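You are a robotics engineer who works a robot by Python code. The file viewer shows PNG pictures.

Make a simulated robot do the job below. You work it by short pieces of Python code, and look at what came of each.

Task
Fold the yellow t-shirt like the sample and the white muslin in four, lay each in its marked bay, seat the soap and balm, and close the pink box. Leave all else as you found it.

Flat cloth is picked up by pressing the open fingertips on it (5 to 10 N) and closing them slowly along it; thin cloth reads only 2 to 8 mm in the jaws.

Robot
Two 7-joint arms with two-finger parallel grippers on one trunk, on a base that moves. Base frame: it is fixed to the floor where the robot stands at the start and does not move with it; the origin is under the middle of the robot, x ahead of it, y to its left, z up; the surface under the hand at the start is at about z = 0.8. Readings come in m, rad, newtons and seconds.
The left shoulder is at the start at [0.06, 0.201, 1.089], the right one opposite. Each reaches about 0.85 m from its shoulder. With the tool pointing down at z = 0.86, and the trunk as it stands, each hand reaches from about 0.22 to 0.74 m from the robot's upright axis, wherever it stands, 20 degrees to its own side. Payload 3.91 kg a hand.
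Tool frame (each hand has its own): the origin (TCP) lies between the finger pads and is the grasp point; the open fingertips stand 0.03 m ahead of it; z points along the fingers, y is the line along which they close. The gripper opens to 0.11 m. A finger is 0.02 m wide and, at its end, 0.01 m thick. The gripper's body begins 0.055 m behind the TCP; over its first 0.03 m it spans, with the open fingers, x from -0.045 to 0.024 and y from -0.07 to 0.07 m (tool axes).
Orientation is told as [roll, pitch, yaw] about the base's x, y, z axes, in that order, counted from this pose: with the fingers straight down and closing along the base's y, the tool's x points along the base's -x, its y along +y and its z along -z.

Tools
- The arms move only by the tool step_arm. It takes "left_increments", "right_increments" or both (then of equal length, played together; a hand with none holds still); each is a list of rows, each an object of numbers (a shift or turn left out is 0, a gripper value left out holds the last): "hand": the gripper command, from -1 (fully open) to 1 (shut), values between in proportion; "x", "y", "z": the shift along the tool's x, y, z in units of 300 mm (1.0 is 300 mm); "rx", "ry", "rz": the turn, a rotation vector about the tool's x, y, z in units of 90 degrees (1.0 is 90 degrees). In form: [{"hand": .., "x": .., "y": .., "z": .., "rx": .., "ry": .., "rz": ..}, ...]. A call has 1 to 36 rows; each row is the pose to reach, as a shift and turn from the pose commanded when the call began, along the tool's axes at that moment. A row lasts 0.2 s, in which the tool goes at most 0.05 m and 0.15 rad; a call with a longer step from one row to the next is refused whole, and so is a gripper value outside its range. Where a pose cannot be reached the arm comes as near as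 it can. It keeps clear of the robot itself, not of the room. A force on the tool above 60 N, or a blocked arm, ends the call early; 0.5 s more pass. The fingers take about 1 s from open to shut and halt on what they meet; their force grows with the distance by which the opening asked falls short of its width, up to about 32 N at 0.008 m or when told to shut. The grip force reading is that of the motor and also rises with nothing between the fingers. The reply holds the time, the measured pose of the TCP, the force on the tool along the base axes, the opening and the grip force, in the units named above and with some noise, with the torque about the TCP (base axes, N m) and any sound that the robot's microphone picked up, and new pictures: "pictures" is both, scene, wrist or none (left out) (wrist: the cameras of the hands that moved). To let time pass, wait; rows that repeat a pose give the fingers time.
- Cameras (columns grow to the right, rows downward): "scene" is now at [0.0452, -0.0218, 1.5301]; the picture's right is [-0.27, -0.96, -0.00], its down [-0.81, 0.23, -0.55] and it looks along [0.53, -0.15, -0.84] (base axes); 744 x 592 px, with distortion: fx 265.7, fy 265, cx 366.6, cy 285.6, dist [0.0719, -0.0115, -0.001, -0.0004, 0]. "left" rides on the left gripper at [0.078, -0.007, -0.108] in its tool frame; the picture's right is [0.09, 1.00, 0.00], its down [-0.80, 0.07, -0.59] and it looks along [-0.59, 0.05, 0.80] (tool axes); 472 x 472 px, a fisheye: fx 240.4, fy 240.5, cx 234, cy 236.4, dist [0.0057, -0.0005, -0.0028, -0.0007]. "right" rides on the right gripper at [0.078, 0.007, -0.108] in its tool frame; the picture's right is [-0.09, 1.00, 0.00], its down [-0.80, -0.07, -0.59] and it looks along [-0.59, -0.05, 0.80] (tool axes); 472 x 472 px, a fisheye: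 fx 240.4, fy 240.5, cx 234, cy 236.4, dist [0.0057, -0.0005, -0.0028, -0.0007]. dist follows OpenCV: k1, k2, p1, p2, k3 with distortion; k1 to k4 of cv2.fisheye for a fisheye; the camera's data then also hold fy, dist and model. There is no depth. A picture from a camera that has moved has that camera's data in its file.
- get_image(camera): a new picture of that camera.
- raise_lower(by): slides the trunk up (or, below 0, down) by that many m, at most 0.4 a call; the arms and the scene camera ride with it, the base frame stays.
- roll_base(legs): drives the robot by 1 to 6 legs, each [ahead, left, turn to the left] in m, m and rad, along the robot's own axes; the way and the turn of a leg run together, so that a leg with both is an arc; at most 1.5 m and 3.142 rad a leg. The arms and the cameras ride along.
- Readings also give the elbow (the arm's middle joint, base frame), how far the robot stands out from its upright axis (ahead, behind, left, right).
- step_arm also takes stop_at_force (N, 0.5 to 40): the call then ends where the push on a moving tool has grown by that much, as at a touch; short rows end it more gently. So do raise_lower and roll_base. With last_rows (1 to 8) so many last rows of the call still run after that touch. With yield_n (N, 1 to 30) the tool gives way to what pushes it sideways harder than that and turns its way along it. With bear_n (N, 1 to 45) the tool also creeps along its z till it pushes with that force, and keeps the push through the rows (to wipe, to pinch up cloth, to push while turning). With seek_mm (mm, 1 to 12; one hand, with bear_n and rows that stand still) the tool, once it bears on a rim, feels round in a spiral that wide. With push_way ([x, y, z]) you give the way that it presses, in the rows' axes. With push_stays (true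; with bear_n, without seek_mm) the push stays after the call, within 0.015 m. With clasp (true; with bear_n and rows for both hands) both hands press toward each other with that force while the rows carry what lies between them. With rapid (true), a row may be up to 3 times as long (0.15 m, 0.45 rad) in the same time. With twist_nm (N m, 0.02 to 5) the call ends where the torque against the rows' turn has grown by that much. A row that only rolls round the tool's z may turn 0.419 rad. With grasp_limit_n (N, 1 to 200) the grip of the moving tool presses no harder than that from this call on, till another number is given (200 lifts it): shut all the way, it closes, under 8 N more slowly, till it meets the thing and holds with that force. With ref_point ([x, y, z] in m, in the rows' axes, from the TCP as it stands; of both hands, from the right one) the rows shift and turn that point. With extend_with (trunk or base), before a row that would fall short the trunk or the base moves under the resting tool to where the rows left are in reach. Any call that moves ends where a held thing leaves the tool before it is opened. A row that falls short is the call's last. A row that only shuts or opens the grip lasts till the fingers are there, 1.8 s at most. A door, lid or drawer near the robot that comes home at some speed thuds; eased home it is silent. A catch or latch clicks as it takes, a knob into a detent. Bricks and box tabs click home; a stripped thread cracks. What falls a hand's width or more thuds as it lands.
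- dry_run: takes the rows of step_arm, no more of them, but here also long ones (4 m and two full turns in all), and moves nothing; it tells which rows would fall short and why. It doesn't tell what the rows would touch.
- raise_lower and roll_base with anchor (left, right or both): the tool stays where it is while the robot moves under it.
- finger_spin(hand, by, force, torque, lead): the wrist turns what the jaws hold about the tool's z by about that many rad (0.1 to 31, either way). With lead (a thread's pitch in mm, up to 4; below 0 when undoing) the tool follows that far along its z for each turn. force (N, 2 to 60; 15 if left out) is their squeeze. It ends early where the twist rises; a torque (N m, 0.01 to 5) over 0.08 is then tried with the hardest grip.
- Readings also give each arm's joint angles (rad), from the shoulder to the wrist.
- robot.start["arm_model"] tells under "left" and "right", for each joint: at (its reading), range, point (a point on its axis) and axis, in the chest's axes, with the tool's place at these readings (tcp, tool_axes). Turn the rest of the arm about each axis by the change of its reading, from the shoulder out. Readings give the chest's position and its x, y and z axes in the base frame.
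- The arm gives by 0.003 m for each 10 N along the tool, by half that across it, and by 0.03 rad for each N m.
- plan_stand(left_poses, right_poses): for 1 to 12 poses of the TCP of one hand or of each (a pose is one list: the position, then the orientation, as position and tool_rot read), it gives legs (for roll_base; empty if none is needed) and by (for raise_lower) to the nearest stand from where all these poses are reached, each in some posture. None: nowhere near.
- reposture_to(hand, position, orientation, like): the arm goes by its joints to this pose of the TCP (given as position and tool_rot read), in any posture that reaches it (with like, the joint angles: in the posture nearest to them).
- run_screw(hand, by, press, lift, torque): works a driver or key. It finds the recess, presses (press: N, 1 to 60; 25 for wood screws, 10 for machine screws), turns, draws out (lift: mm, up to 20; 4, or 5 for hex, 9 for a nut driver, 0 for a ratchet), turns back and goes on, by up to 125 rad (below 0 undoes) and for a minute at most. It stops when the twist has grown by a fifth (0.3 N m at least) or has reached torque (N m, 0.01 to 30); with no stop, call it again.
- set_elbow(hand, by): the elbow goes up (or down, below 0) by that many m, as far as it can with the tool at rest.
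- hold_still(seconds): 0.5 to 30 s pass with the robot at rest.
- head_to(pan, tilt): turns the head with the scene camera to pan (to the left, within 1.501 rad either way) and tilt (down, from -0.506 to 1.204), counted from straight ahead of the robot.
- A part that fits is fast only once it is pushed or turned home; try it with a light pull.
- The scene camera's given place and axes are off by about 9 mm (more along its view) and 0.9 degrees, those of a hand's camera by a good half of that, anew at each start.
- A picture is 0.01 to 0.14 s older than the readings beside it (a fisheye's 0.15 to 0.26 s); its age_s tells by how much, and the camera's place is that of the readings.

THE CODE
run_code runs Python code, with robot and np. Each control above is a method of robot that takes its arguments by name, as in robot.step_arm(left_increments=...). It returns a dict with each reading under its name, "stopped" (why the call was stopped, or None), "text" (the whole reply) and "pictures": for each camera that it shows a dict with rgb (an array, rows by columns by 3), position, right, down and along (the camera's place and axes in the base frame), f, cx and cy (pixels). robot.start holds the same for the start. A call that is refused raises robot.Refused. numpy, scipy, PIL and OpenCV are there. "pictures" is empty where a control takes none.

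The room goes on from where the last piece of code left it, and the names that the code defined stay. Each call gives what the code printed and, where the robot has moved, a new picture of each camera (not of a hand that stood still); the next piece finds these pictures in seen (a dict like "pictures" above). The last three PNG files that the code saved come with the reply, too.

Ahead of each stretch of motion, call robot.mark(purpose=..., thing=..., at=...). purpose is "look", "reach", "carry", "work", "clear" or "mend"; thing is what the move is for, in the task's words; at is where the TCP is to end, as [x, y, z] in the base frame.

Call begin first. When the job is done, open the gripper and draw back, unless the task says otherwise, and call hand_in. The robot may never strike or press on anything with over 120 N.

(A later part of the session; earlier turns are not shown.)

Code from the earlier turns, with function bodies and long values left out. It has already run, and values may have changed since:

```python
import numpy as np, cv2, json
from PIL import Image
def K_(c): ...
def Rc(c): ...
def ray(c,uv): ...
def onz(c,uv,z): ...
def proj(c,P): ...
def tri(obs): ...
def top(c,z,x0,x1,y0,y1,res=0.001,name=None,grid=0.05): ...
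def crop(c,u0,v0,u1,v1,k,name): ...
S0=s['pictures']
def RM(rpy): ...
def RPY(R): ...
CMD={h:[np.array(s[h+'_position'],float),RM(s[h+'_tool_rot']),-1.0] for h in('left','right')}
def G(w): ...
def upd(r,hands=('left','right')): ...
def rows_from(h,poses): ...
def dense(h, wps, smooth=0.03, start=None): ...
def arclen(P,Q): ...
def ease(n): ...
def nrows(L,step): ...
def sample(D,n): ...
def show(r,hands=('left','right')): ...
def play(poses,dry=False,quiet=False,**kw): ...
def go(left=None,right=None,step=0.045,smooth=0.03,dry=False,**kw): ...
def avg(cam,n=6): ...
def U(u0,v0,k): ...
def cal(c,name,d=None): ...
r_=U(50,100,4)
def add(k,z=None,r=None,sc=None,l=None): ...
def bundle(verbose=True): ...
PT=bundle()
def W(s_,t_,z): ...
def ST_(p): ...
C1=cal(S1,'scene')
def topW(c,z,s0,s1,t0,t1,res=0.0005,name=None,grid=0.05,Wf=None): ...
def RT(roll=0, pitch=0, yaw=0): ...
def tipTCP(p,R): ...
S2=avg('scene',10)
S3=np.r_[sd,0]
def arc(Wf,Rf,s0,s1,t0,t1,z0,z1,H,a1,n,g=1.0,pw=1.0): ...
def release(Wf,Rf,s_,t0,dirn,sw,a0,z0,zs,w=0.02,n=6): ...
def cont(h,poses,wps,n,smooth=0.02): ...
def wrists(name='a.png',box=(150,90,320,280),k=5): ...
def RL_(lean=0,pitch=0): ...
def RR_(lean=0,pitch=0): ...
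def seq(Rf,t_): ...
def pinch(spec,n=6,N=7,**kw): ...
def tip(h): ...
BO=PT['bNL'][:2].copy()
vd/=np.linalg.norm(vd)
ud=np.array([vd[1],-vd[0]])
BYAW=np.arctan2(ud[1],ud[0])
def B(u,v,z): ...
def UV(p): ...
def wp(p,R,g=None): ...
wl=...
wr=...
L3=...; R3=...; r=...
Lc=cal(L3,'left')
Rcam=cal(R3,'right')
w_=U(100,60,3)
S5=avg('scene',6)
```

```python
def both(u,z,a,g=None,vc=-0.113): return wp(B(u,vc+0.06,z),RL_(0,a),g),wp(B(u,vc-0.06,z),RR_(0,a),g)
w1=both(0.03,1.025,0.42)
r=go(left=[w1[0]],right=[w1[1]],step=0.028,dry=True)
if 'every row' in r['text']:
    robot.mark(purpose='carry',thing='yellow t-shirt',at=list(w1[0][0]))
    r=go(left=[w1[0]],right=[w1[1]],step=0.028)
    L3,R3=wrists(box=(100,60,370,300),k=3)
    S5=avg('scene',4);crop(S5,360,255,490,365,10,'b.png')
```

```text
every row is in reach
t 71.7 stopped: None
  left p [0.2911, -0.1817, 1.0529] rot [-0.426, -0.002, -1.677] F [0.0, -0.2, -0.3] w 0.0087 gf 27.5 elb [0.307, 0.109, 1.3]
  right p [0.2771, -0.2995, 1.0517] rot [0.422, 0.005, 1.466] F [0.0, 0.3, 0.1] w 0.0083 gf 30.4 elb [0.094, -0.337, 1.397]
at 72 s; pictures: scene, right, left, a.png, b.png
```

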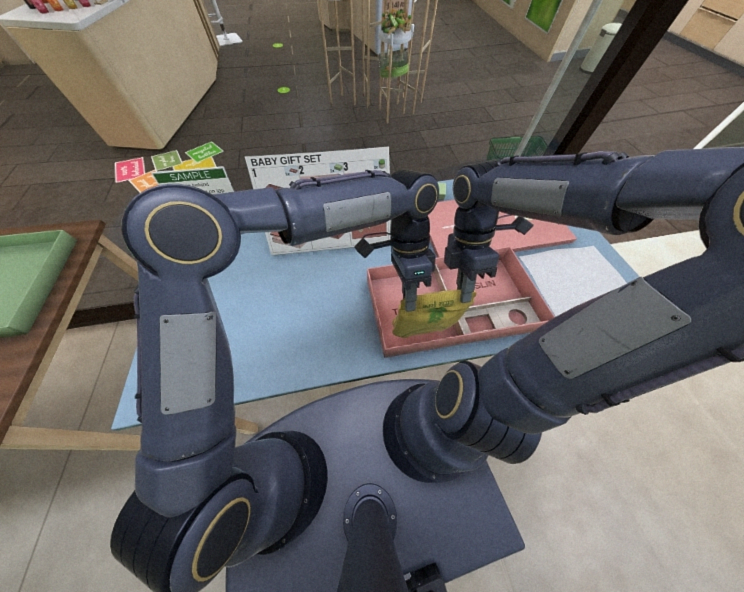

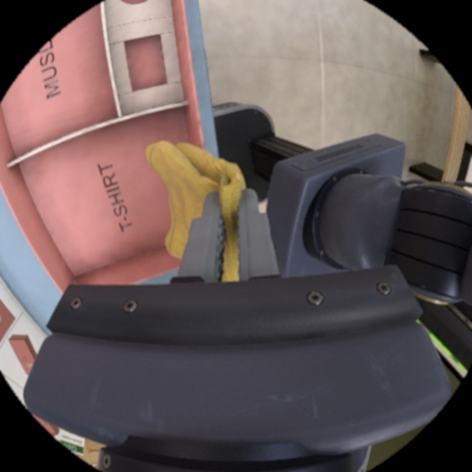

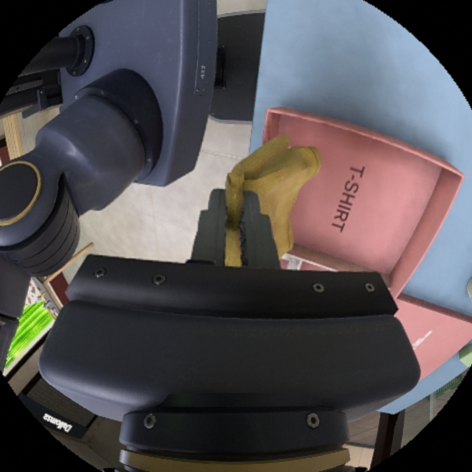

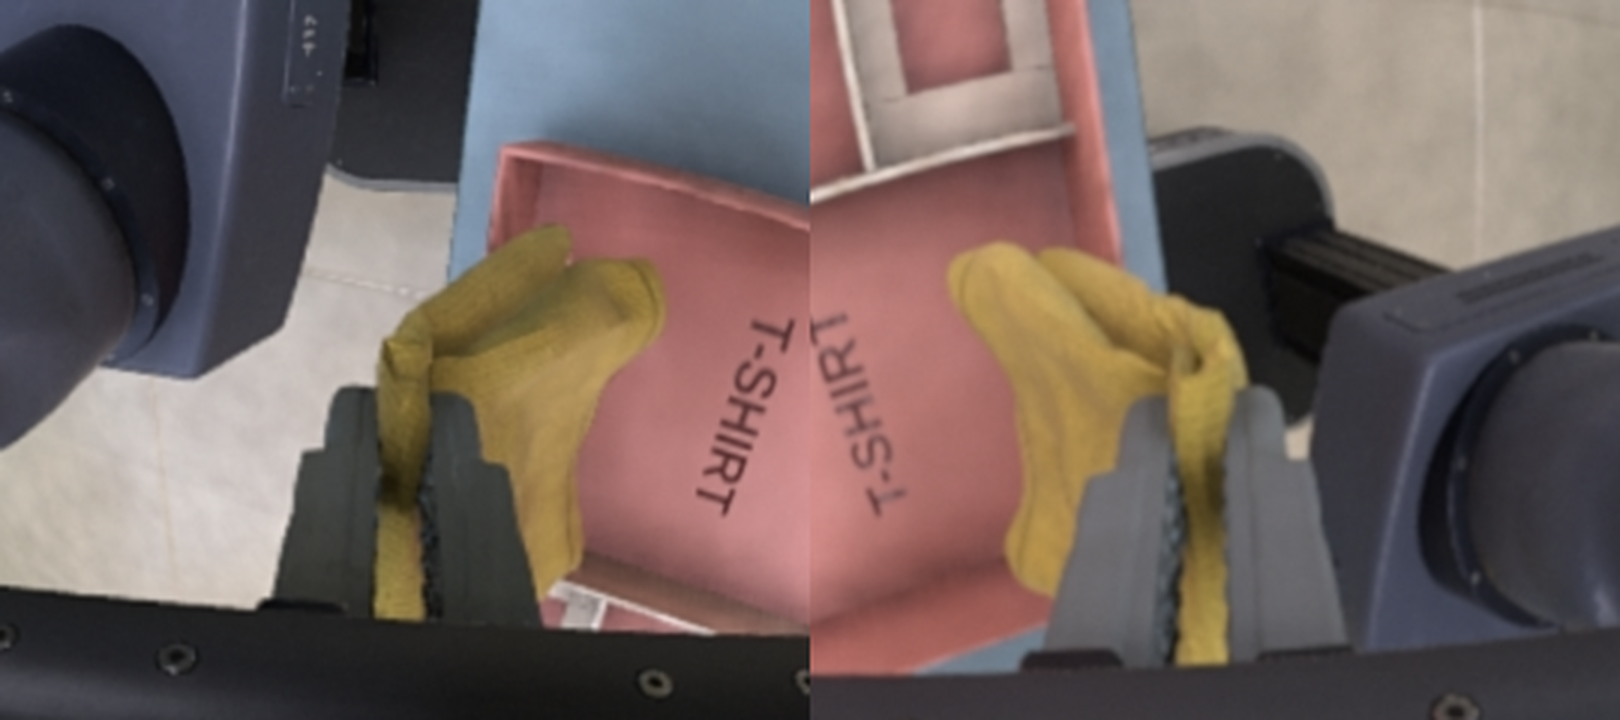

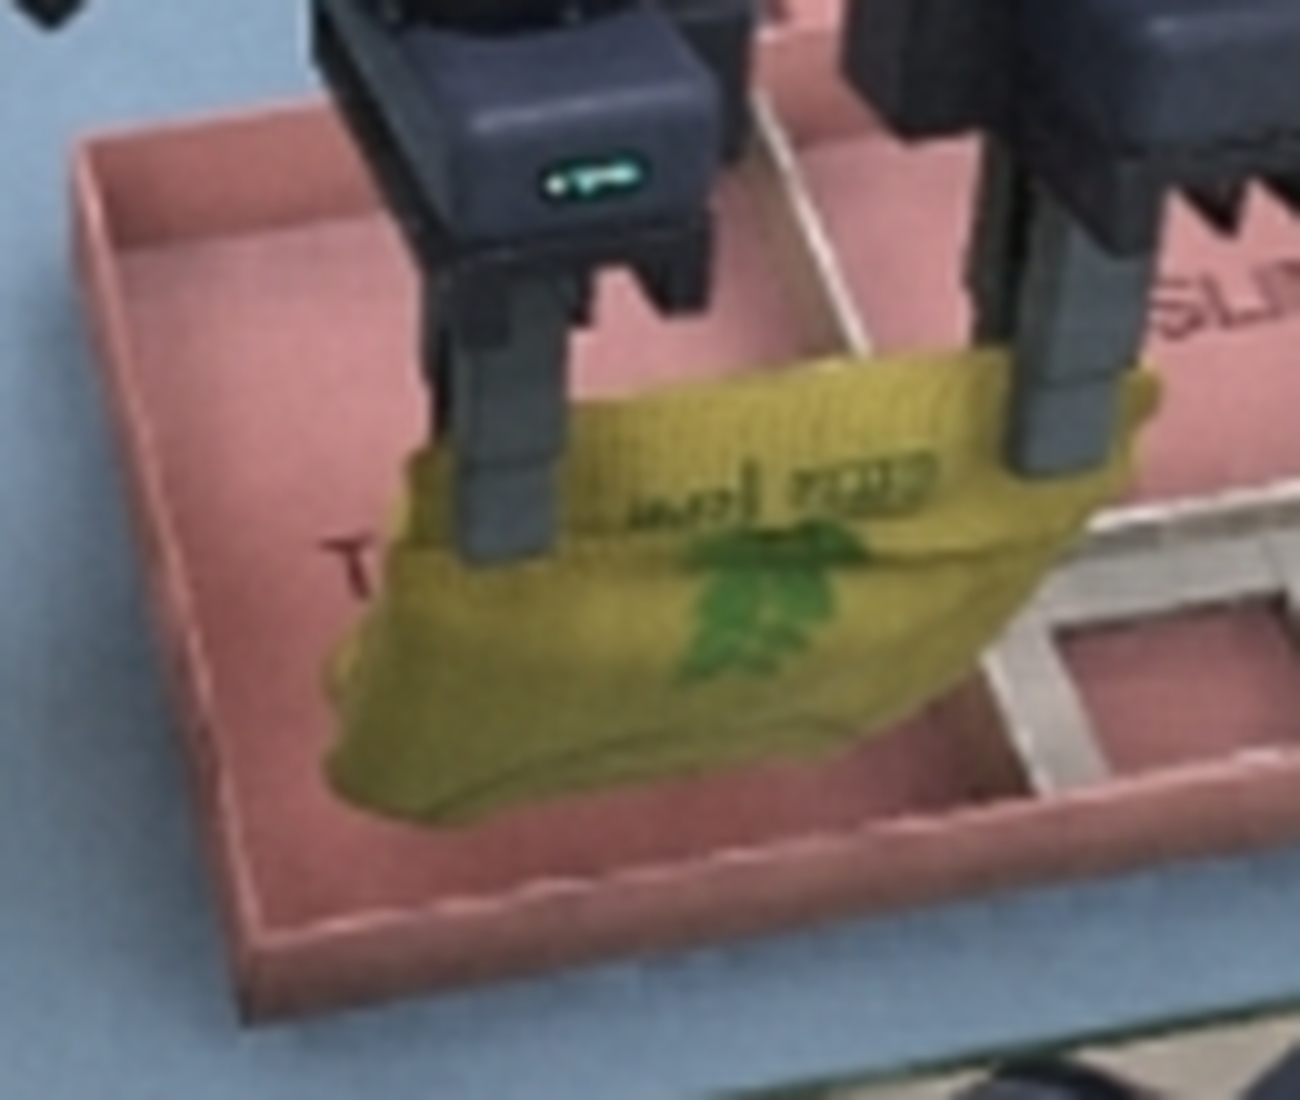

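```python
Lc=cal(L3,'left');Rcam=cal(R3,'right');C5=cal(S5,'scene');q_=U(360,255,10)
def pr_(X): return np.r_[UV(X),X[2]].round(3)
for nm,ob in(('hemL',[(Lc,w_(650,270)),(Rcam,w_(1020-810,570))]),('hemR',[(Lc,w_(572,560)),(Rcam,w_(965-810,260))]),('shL',[(Lc,w_(560,230)),(C5,q_(335,775))])):
    X,e=tri(ob);print(nm,pr_(X),e)
for nm,c_,uv in(('L collar',Lc,(560,228)),('L hem',Lc,(640,260)),('R collar',Rcam,(1050-810,250)),('R hem',Rcam,(990-810,243))):
    print(nm,[pr_(onz(c_,w_(*uv),z)[0]).tolist() for z in(0.86,0.88)])
print([pr_(onz(C5,q_(440,825),z)[0]).tolist() for z in(0.86,0.88)],[pr_(onz(C5,q_(820,760),z)[0]).tolist() for z in(0.86,0.88)])
```

```text
hemL [ 0.069 -0.042  0.87 ] [array([3.8, 1.2]), array([ 3.2, -0.8])]
hemR [ 0.063 -0.187  0.87 ] [array([-0.6, -0.2]), array([-0.7,  0.2])]
shL [ 0.031 -0.03   0.892] [array([ 0.2, -0.9]), array([ 0.4, -0.1])]
L collar [[0.024, -0.036, 0.86], [0.028, -0.032, 0.88]]
L hem [[0.059, -0.041, 0.86], [0.061, -0.037, 0.88]]
R collar [[0.027, -0.181, 0.86], [0.031, -0.185, 0.88]]
R hem [[0.05, -0.19, 0.86], [0.052, -0.193, 0.88]]
[[0.024, -0.058, 0.86], [0.017, -0.054, 0.88]] [[0.024, -0.161, 0.86], [0.017, -0.154, 0.88]]
at 72 s; pictures: none, as the robot has not moved
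```

```python
ws=[both(u,z,a) for u,z,a in((0.018,0.985,0.42),(0.018,0.958,0.42),(0.07,0.947,0.42),(0.13,0.907,0.42),(0.176,0.858,0.42),(0.196,0.824,0.40))]
r=go(left=[w[0] for w in ws],right=[w[1] for w in ws],step=0.02,smooth=0.012,dry=True)
if 'every row' in r['text']:
    robot.mark(purpose='carry',thing='yellow t-shirt',at=list(ws[-1][0][0]))
    r=go(left=[w[0] for w in ws],right=[w[1] for w in ws],step=0.02,smooth=0.012)
    L3,R3=wrists(box=(80,60,390,300),k=3)
    S5=avg('scene',4);crop(S5,360,255,490,365,10,'b.png')
```

```text
every row is in reach
t 76.1 stopped: None
  left p [0.4547, -0.2, 0.851] rot [-0.401, -0.004, -1.677] F [-0.1, -0.7, 0.7] w 0.0087 gf 27.9 elb [0.349, 0.03, 1.124]
  right p [0.4409, -0.3191, 0.851] rot [0.407, 0.005, 1.464] F [-0.5, 1.2, 1.5] w 0.0084 gf 31.0 elb [0.294, -0.391, 1.243]
at 76 s; pictures: scene, right, left, a.png, b.png
```

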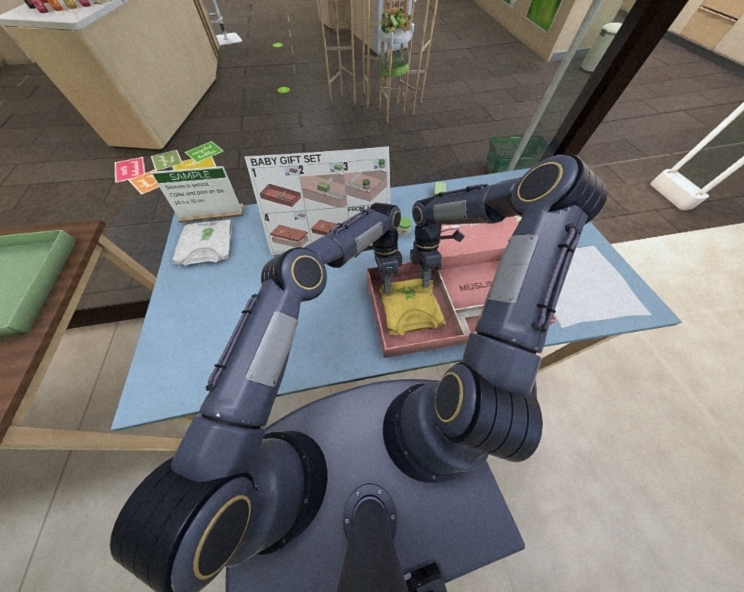

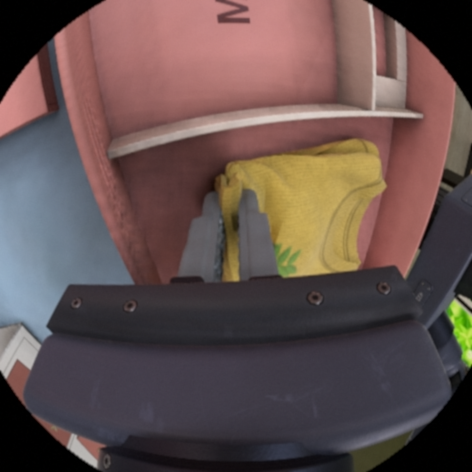

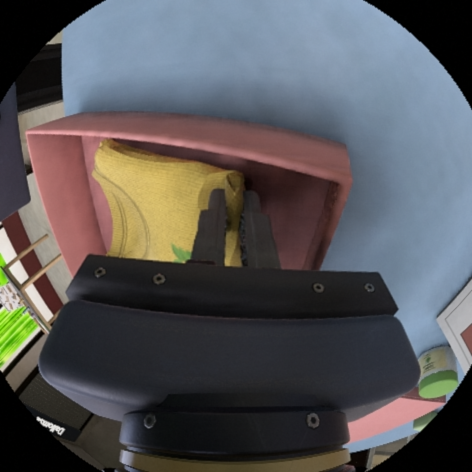

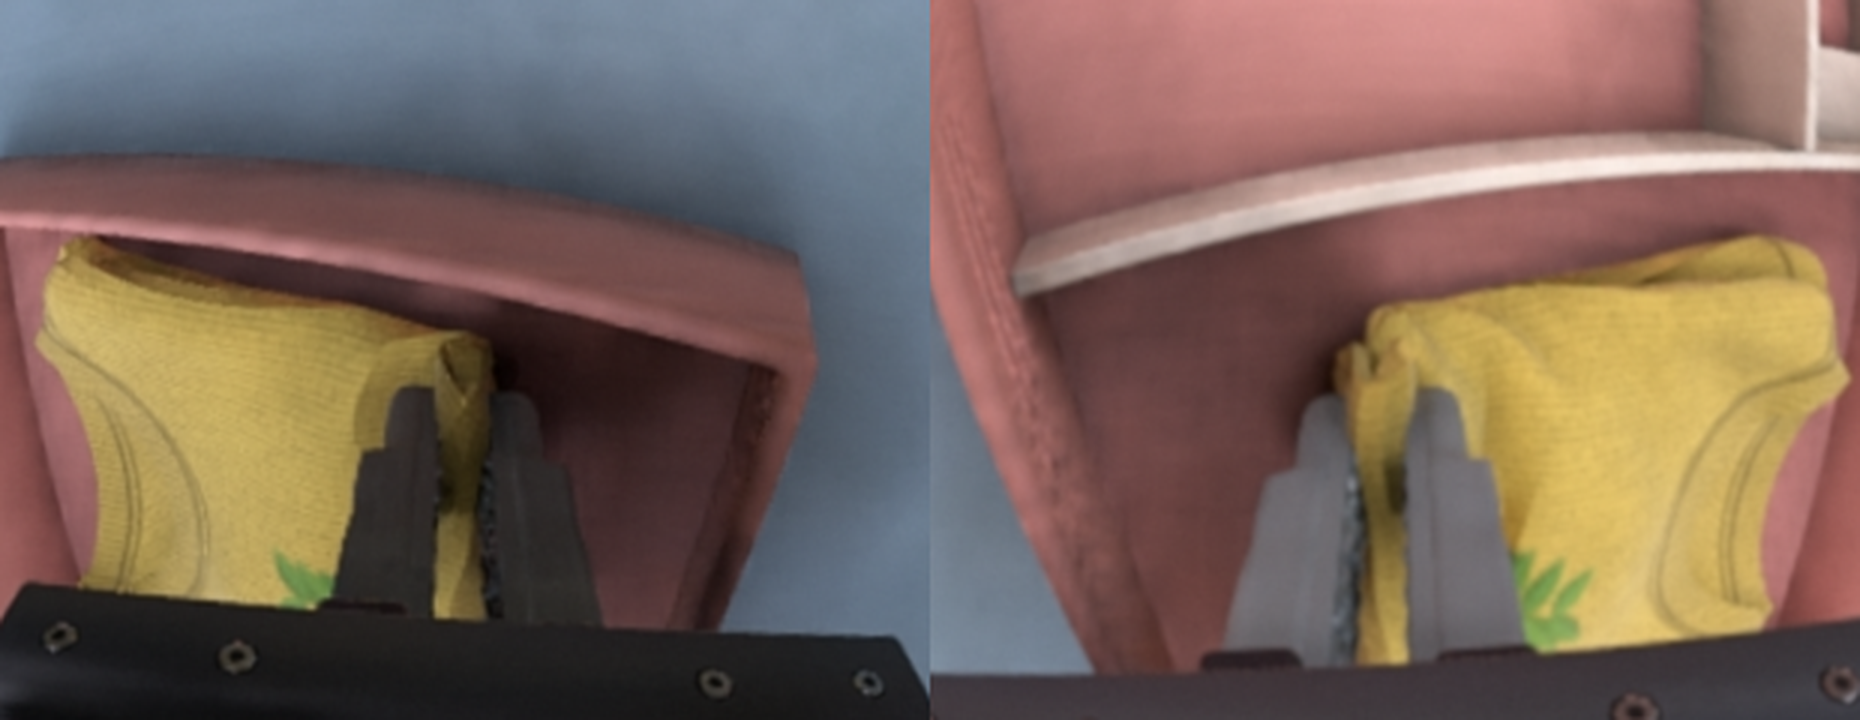

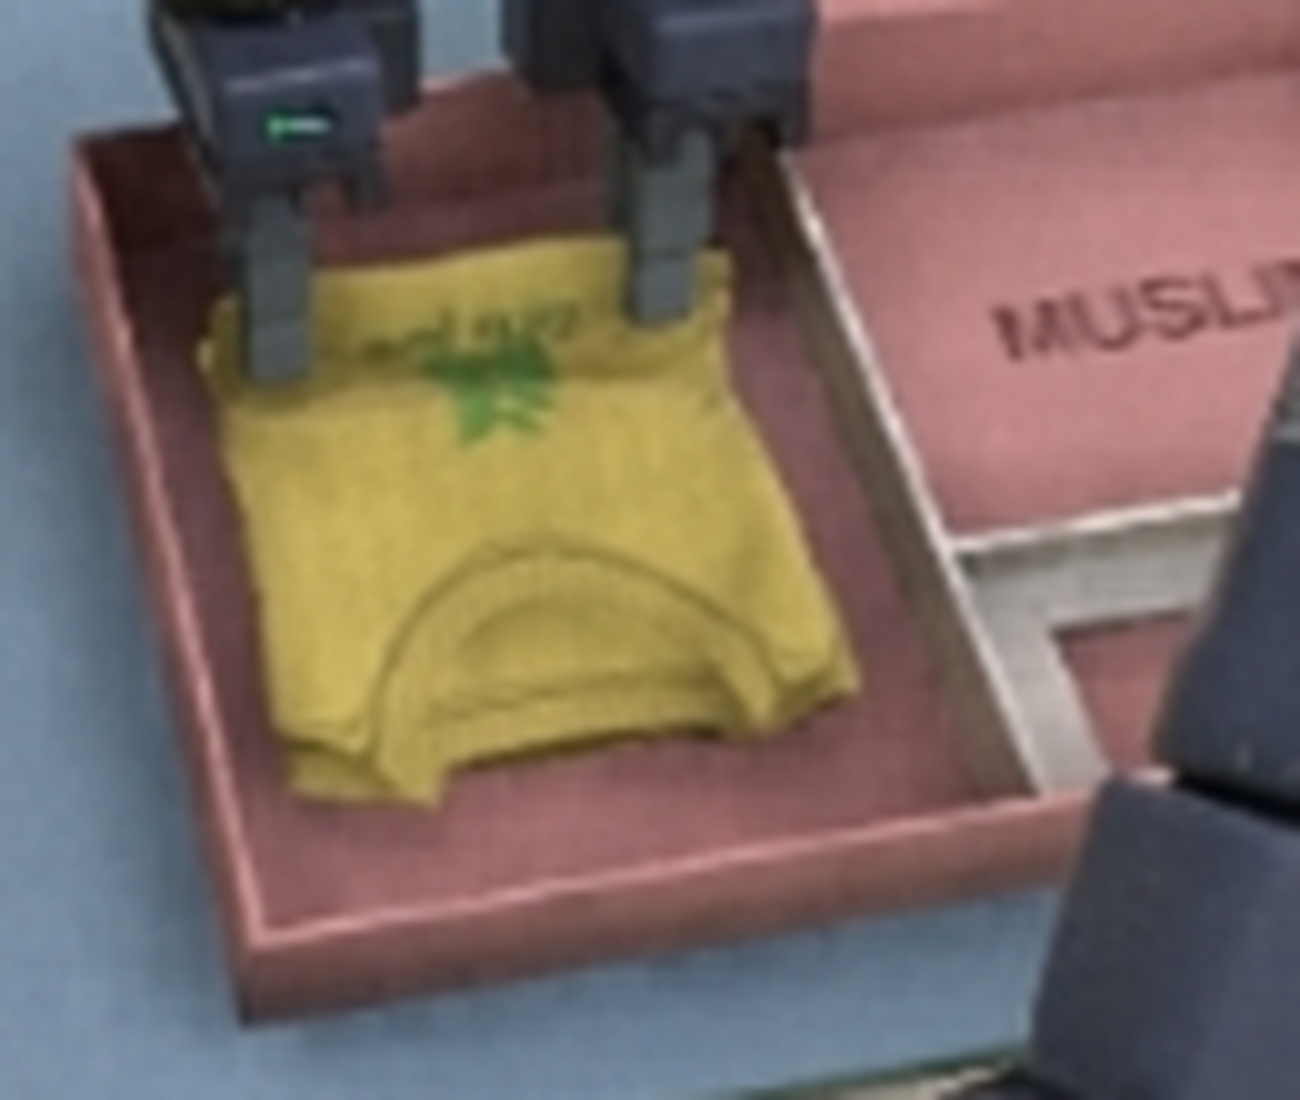

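```python
rows=[both(u,z,a,g) for u,z,a,g in((0.196,0.825,0.40,G(.022)),(0.198,0.829,0.40,G(.022)),(0.204,0.836,0.38,G(.022)),(0.213,0.846,0.34,G(.022)),(0.221,0.860,0.30,G(.022)),(0.226,0.882,0.24,G(.024)))]
pl=cont('left',[w[0] for w in rows],[wp(B(0.21,-0.04,0.94),RL_(0,0.1),G(.03)),wp(B(0.16,0.04,0.98),RL_(),G(.04))],6)
pr=cont('right',[w[1] for w in rows],[wp(B(0.21,-0.19,0.94),RR_(0,0.1),G(.03)),wp(B(0.16,-0.30,0.98),RR_(),G(.04))],6)
r=play({'left':pl,'right':pr},dry=True)
if 'every row' in r['text']:
    robot.mark(purpose='clear',thing='yellow t-shirt',at=list(pl[-1][0]))
    r=play({'left':pl,'right':pr})
    L6=avg('left',4);R6=avg('right',4);S6=avg('scene',8)
    ims=[topW(cal(c_,n_),0.822,-0.02,0.28,-0.25,0.02,0.0005,grid=0.02,Wf=B) for c_,n_ in((L6,'left'),(R6,'right'),(S6,'scene'))]
    Image.fromarray(np.hstack(ims)).save('a.png')
```

```text
every row is in reach
t 84.1 stopped: None
  left p [0.4182, -0.1016, 1.0095] rot [0.002, -0.002, -1.676] F [0.4, -0.1, 0.2] w 0.0388 gf 0.0 elb [0.298, 0.165, 1.326]
  right p [0.3798, -0.4399, 1.0097] rot [0.004, 0.007, 1.464] F [-0.5, -0.2, 0.8] w 0.0385 gf 0.0 elb [0.118, -0.377, 1.372]
at 84 s; pictures: scene, right, left, a.png
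```

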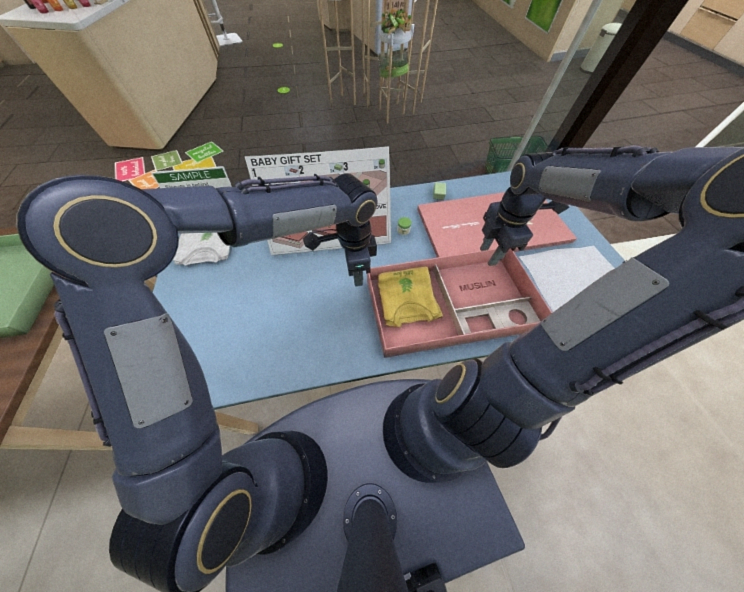

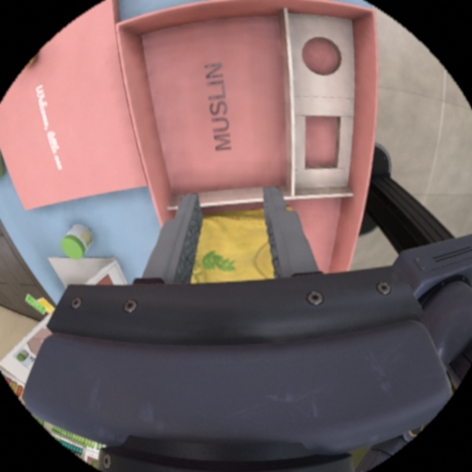

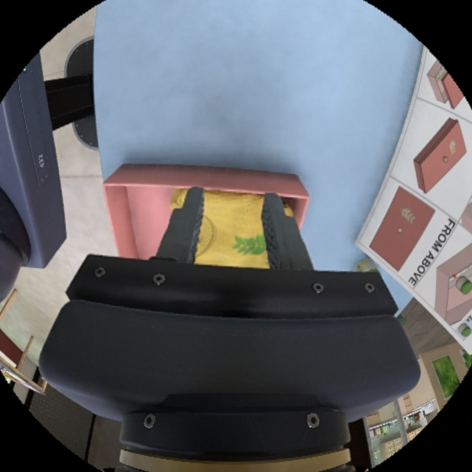

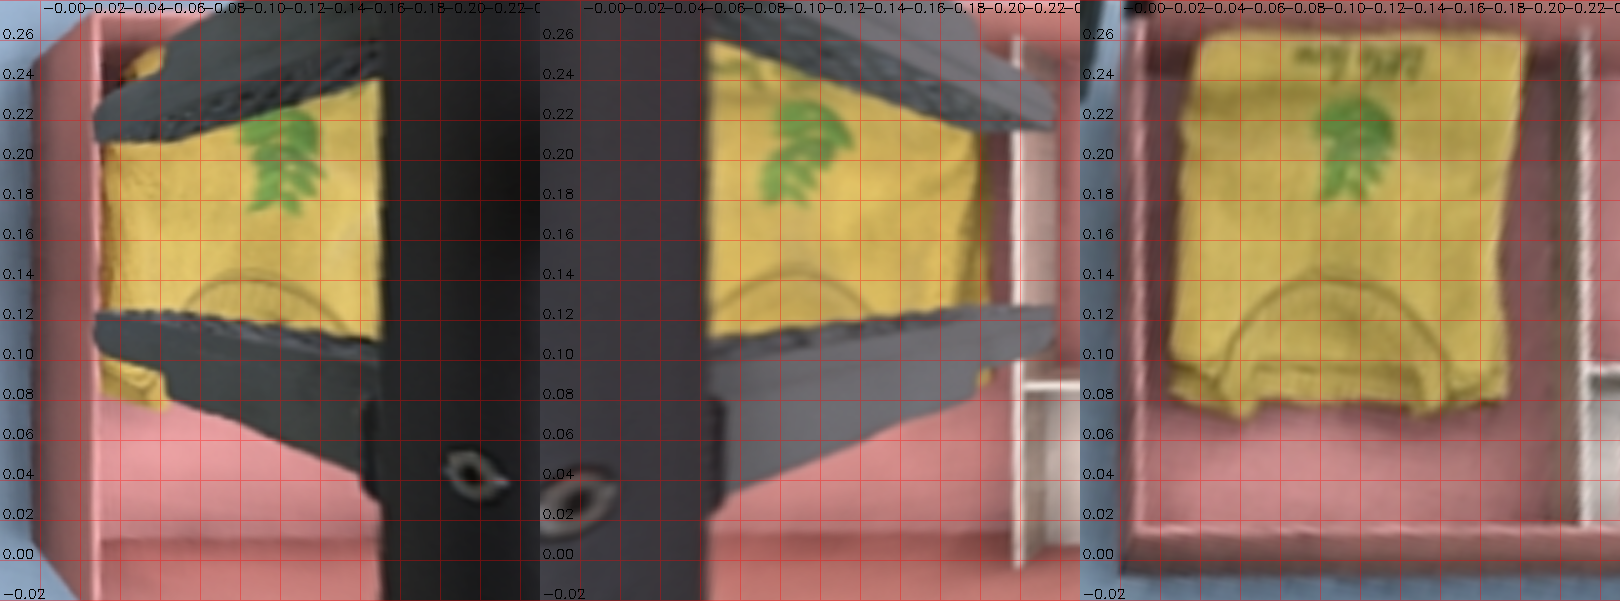

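```python
crop(S6,360,255,490,365,10,'a.png');crop(L6,150,160,330,280,8,'b.png');crop(R6,130,170,320,290,8,'c.png')
print(r['text'])
```

```text
time_s: 84.1
left_position: [0.4182, -0.1016, 1.0095]
left_tool_rot: [0.002, -0.002, -1.676]
left_ft_force: [0.4, -0.1, 0.2]
left_ft_torque: [0.01, 0.04, 0.0]
left_gripper_width: 0.0388
left_gripper_force: 0.0
left_joint angles: [-0.452, 0.899, 0.459, 1.466, -0.649, 1.196, -0.524]
left_elbow: [0.298, 0.165, 1.326]
right_position: [0.3798, -0.4399, 1.0097]
right_tool_rot: [0.004, 0.007, 1.464]
right_ft_force: [-0.5, -0.2, 0.8]
right_ft_torque: [0.04, -0.07, 0.0]
right_gripper_width: 0.0385
right_gripper_force: 0.0
right_joint angles: [0.866, 0.267, 0.426, 1.752, -0.504, 1.04, -1.688]
right_elbow: [0.118, -0.377, 1.372]
left joints allow a turn about the tool's z of: [2.793, -4.712]
right joints allow a turn about the tool's z of: [4.887, -1.396]
trunk travel left (down, up): [-0.533, 0.057]
robot x, y, heading: [0.0004, 0.0015, 0.002]
stands out: [0.48, 0.29, 0.29, 0.54]
chest position: [0.0009, -0.0007, 1.091]
chest axes: [[1.0, 0.0, -0.0008], [0.0, 1.0, 0.0007], [0.0008, -0.0007, 1.0]]
head pan, tilt: [-0.274, 0.993]
at 84 s; pictures: a.png, b.png, c.png
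```

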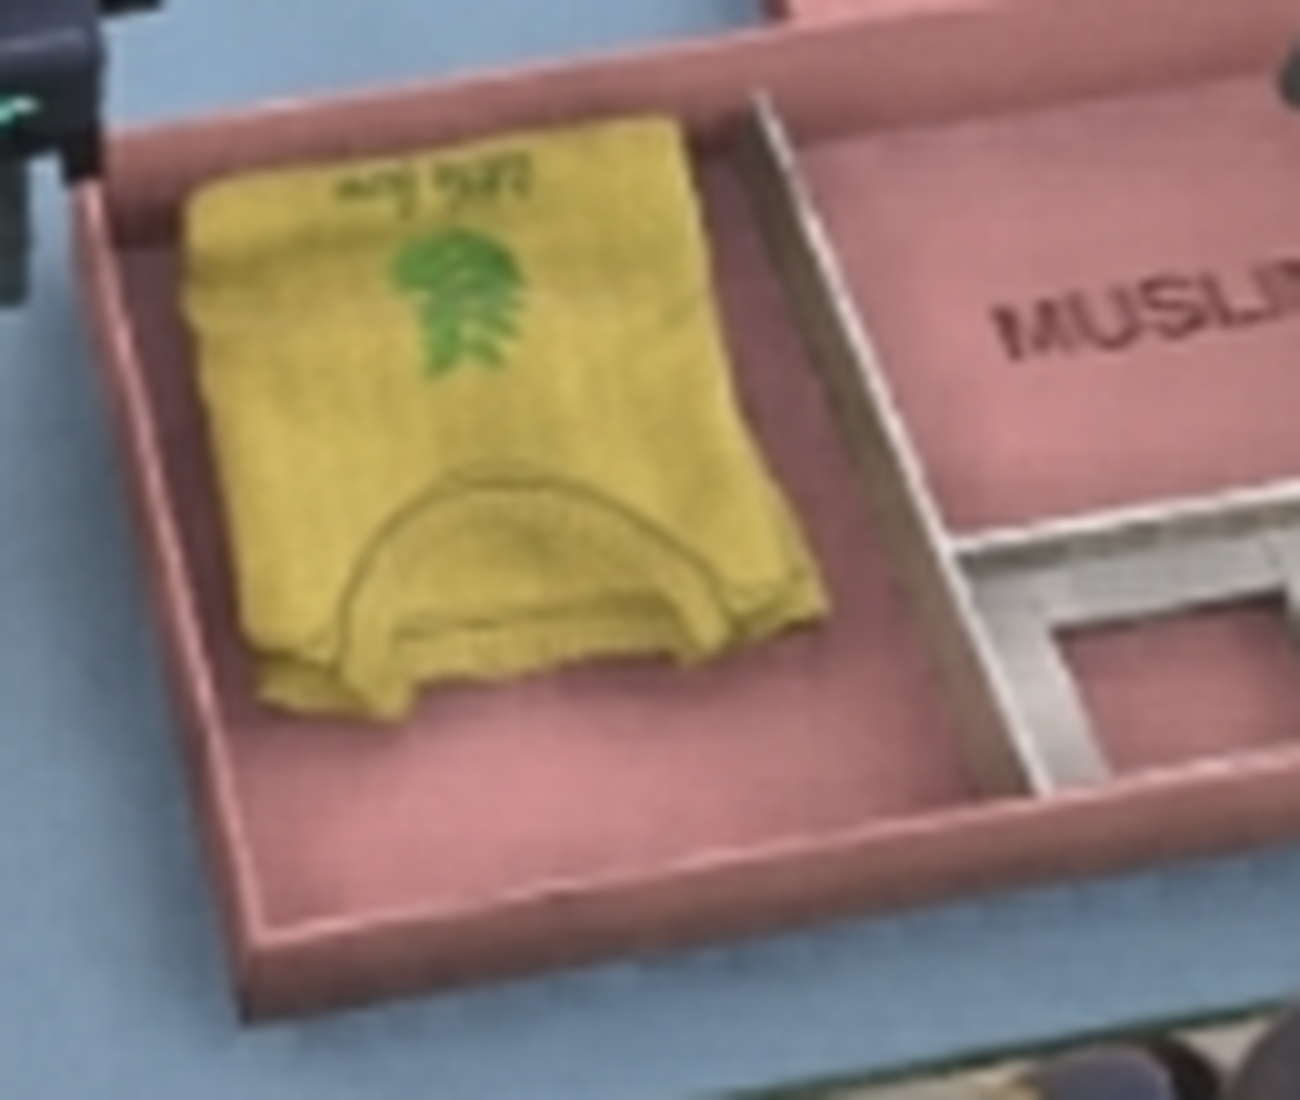

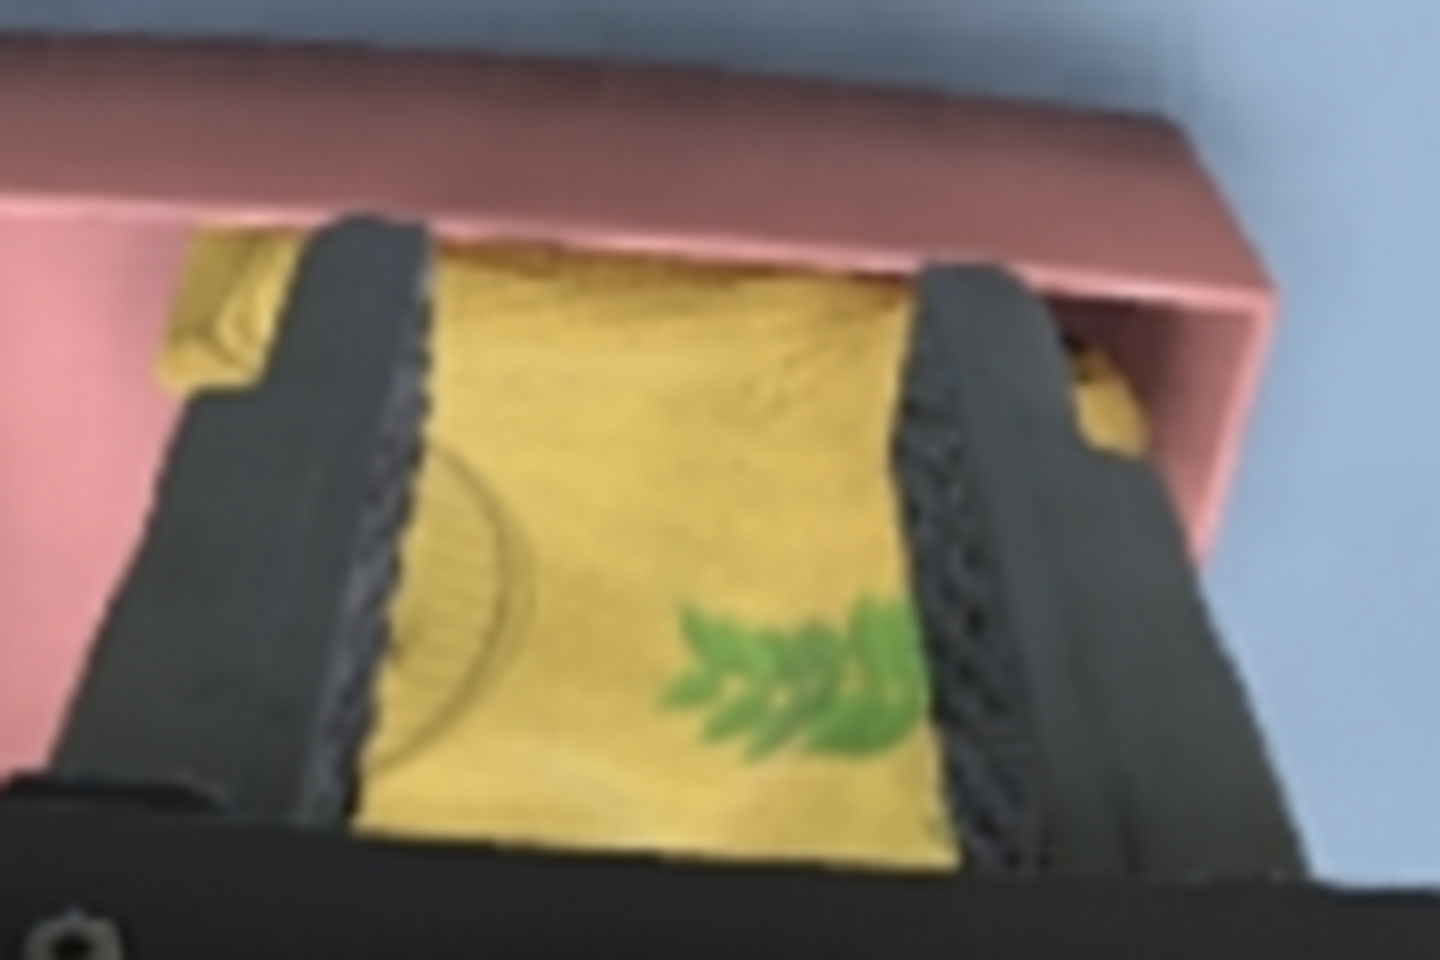

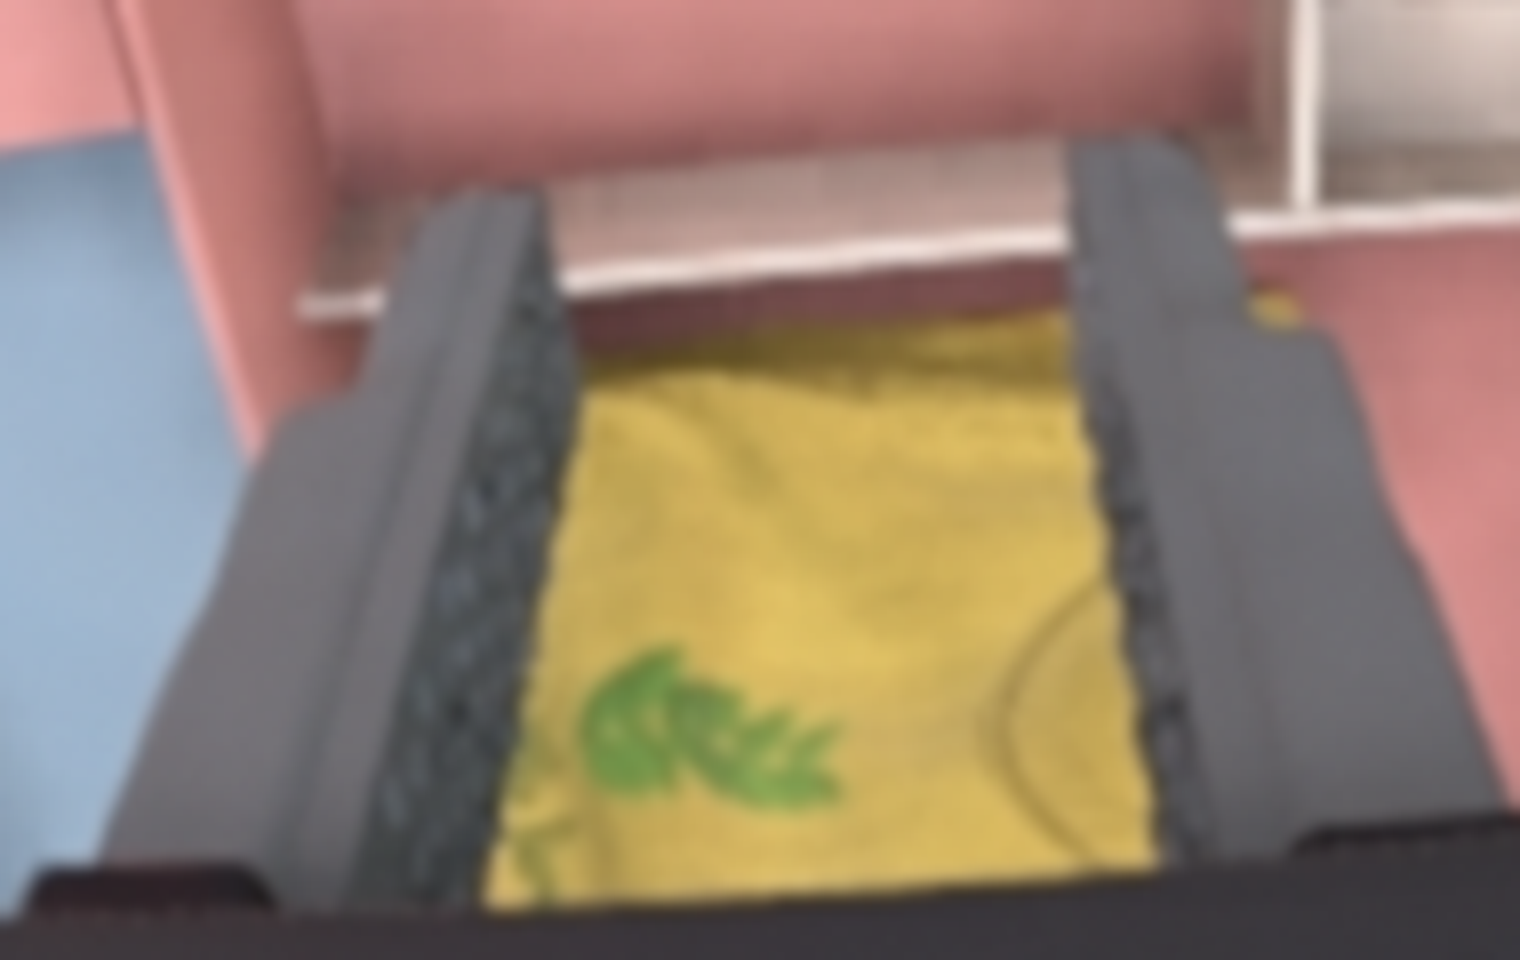

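```python
Rs=cal(S0['right'],'right');C2=cal(S2,'scene');Ls=cal(S0['left'],'left')
print('foot R',[pr_(onz(Rs,r_(*uv),0)[0]) for uv in((474,12),(478,42))],'foot L',[pr_(onz(Rs,r_(*uv),0)[0]) for uv in((1450,102),(1442,128))])
print('base corner',[pr_(onz(Rs,r_(*uv),0.25)[0]) for uv in((1130,25),(1400,40))])
print('table NR',pr_(onz(C2,(681,322),.798)[0]),'FR',pr_(onz(C2,(541,167),.798)[0]),'NL',pr_(onz(C1,(111,429),.798)[0]))
print('robot',UV(np.array([0.,0])))
crop(S2,500,300,700,420,6,'a.png');crop(S2,385,160,600,265,8,'b.png')
Mf=topW(C2,0.799,-0.06,0.32,-0.85,-0.45,0.0005,grid=0.02,Wf=B);Mg=topW(Rs,0.799,-0.06,0.32,-0.85,-0.45,0.0005,grid=0.02,Wf=B)
Image.fromarray(np.hstack([Mf,Mg])).save('c.png')
```

```text
foot R [array([-0.005, -0.785,  0.   ]), array([ 0.036, -0.783,  0.   ])] foot L [array([-0.014,  0.614,  0.   ]), array([0.03 , 0.609, 0.   ])]
base corner [array([-0.034, -0.043,  0.25 ]), array([-0.087,  0.306,  0.25 ])]
table NR [-0.04  -0.834  0.798] FR [ 0.693 -0.836  0.798] NL [-0.042  0.654  0.798]
robot [-0.2662  0.0967]
at 84 s; pictures: a.png, b.png, c.png
```

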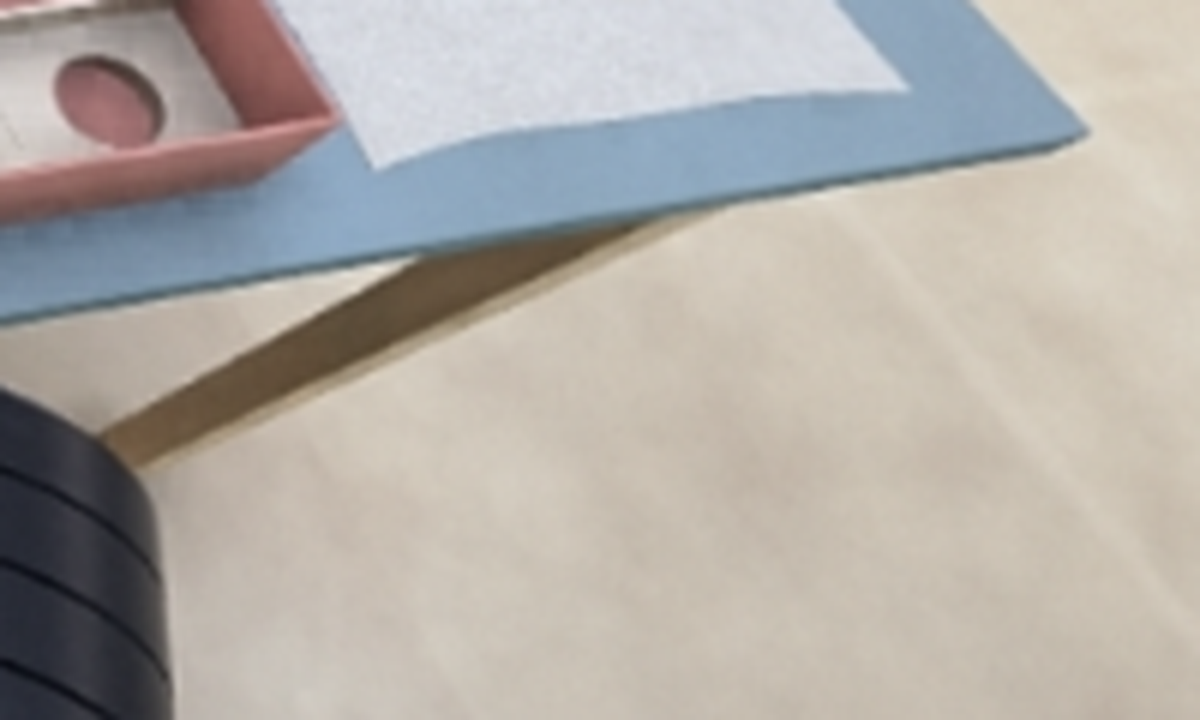

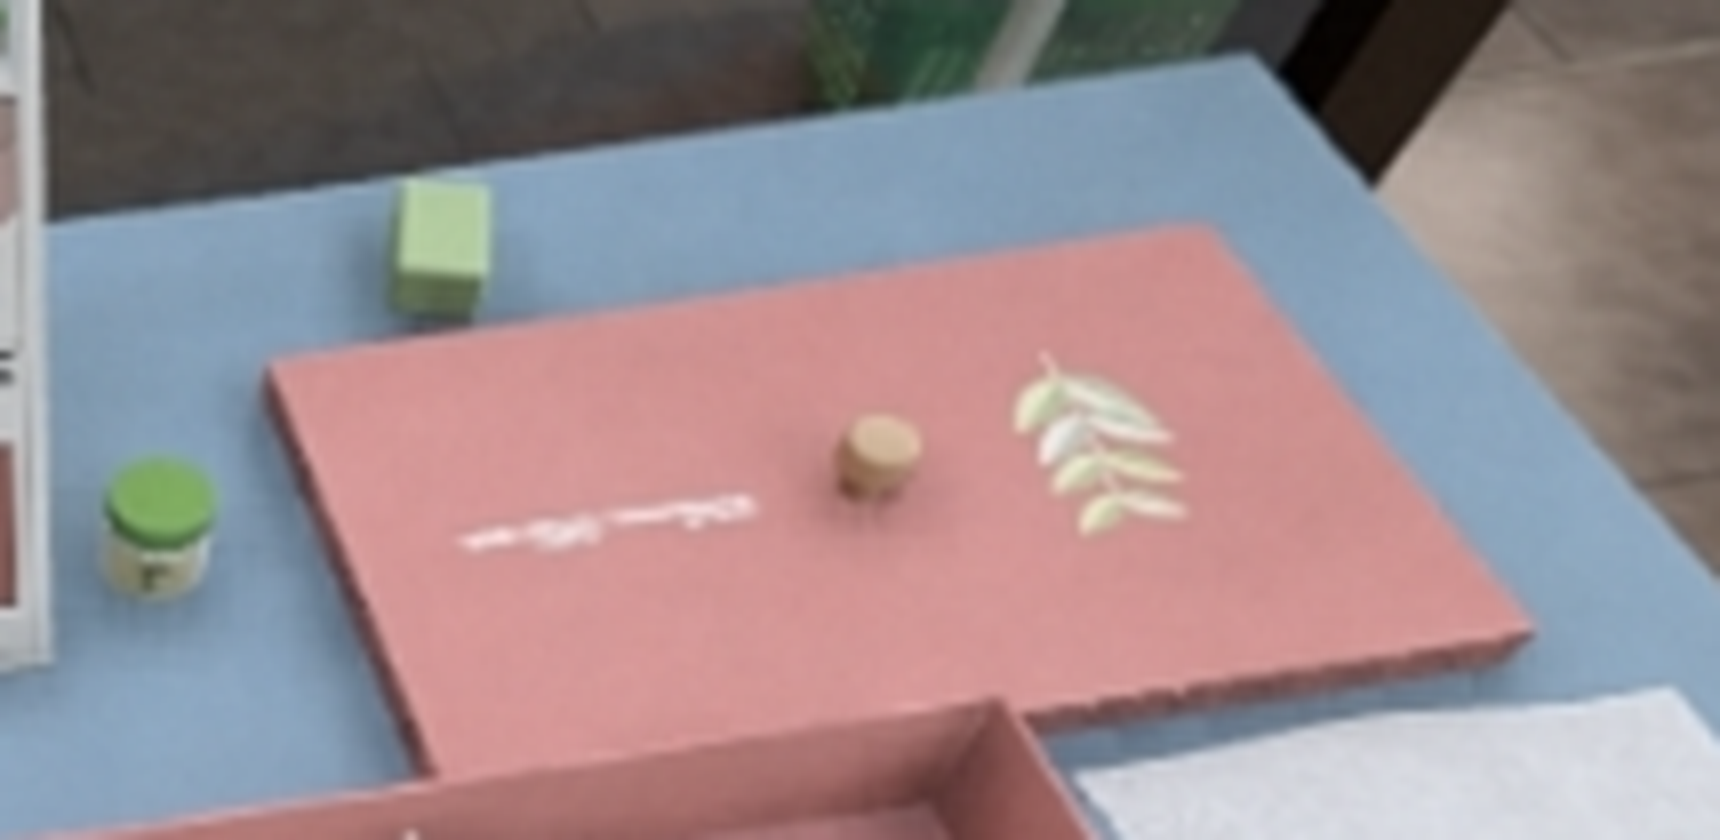

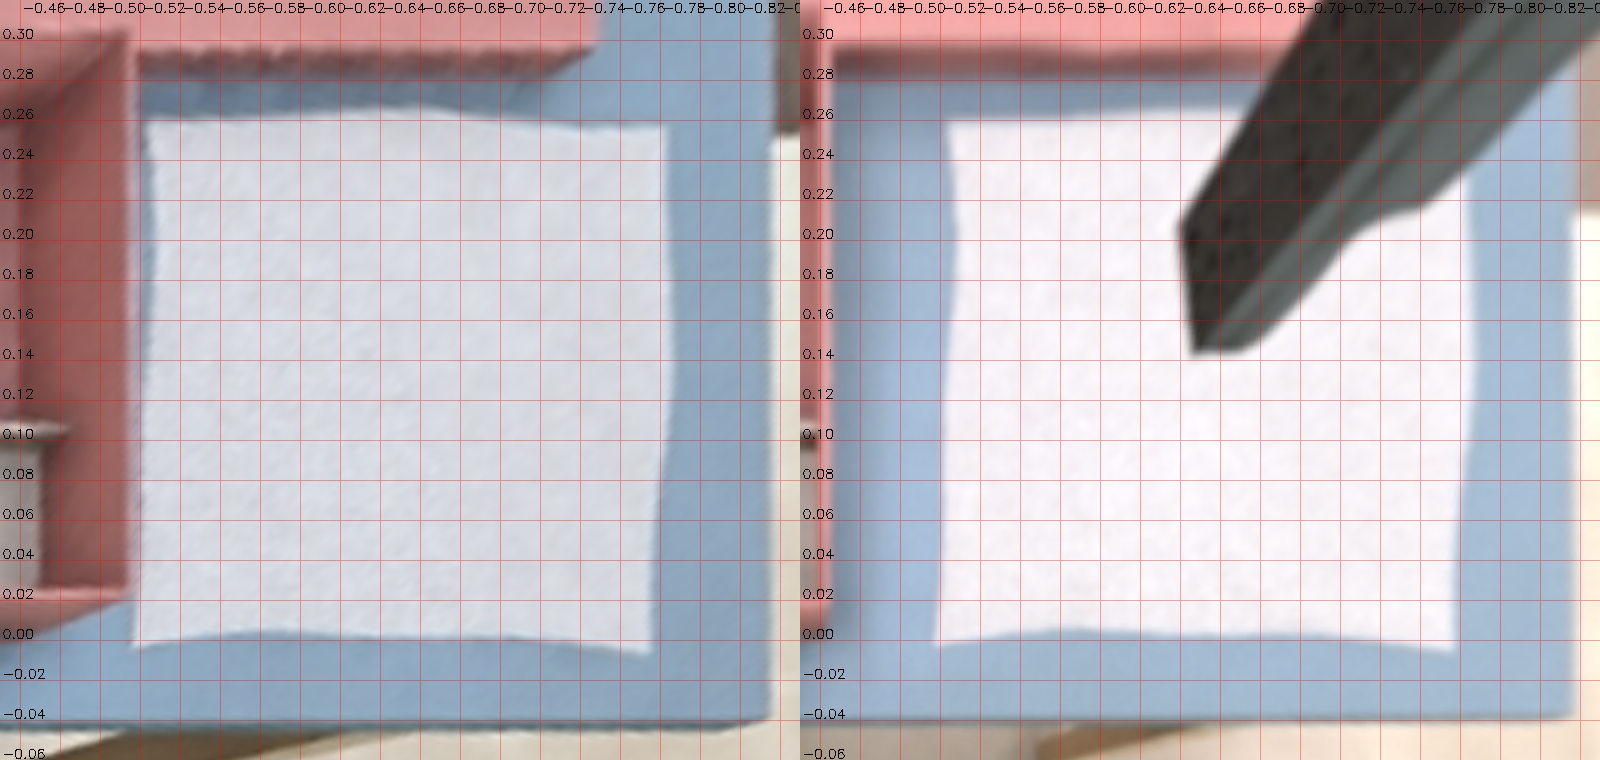

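```python
robot.mark(purpose='mend',thing='yellow t-shirt',at=list(B(0.135,-0.11,0.855)))
r=go(left=[wp(B(0.168,-0.108,0.93),RL_(),G(.045)),wp(B(0.168,-0.108,0.842),RL_())],smooth=0.04)
r=play({'left':[wp(B(0.168,-0.108,z),RL_(),G(.045)) for z in np.arange(0.838,0.809,-0.004)]},stop_at_force=2.0)
print(tip('left'),UV(tip('left')))
crop(robot.get_image(camera='left')['pictures']['left'],60,80,420,300,4,'a.png')
```

```text
t 86.0 stopped: None
  left p [0.4098, -0.2509, 0.8719] rot [-0.003, 0.0, -1.675] F [0.0, 0.3, 0.1] w 0.0458 gf 0.1 elb [0.319, 0.018, 1.207]
t 88.2 stopped: stopped in row 8 (left hand): the force on the tool changed by as much as was asked; the commanded pose now lies on the row's line, as far along as the tool got
  left p [0.4094, -0.2504, 0.8458] rot [-0.003, 0.002, -1.675] F [0.4, 0.0, 1.6] w 0.0447 gf 0.1 elb [0.321, 0.013, 1.193]
[ 0.4093 -0.2503  0.8158] [ 0.1677 -0.1082]
at 88 s; pictures: scene, left, a.png
```

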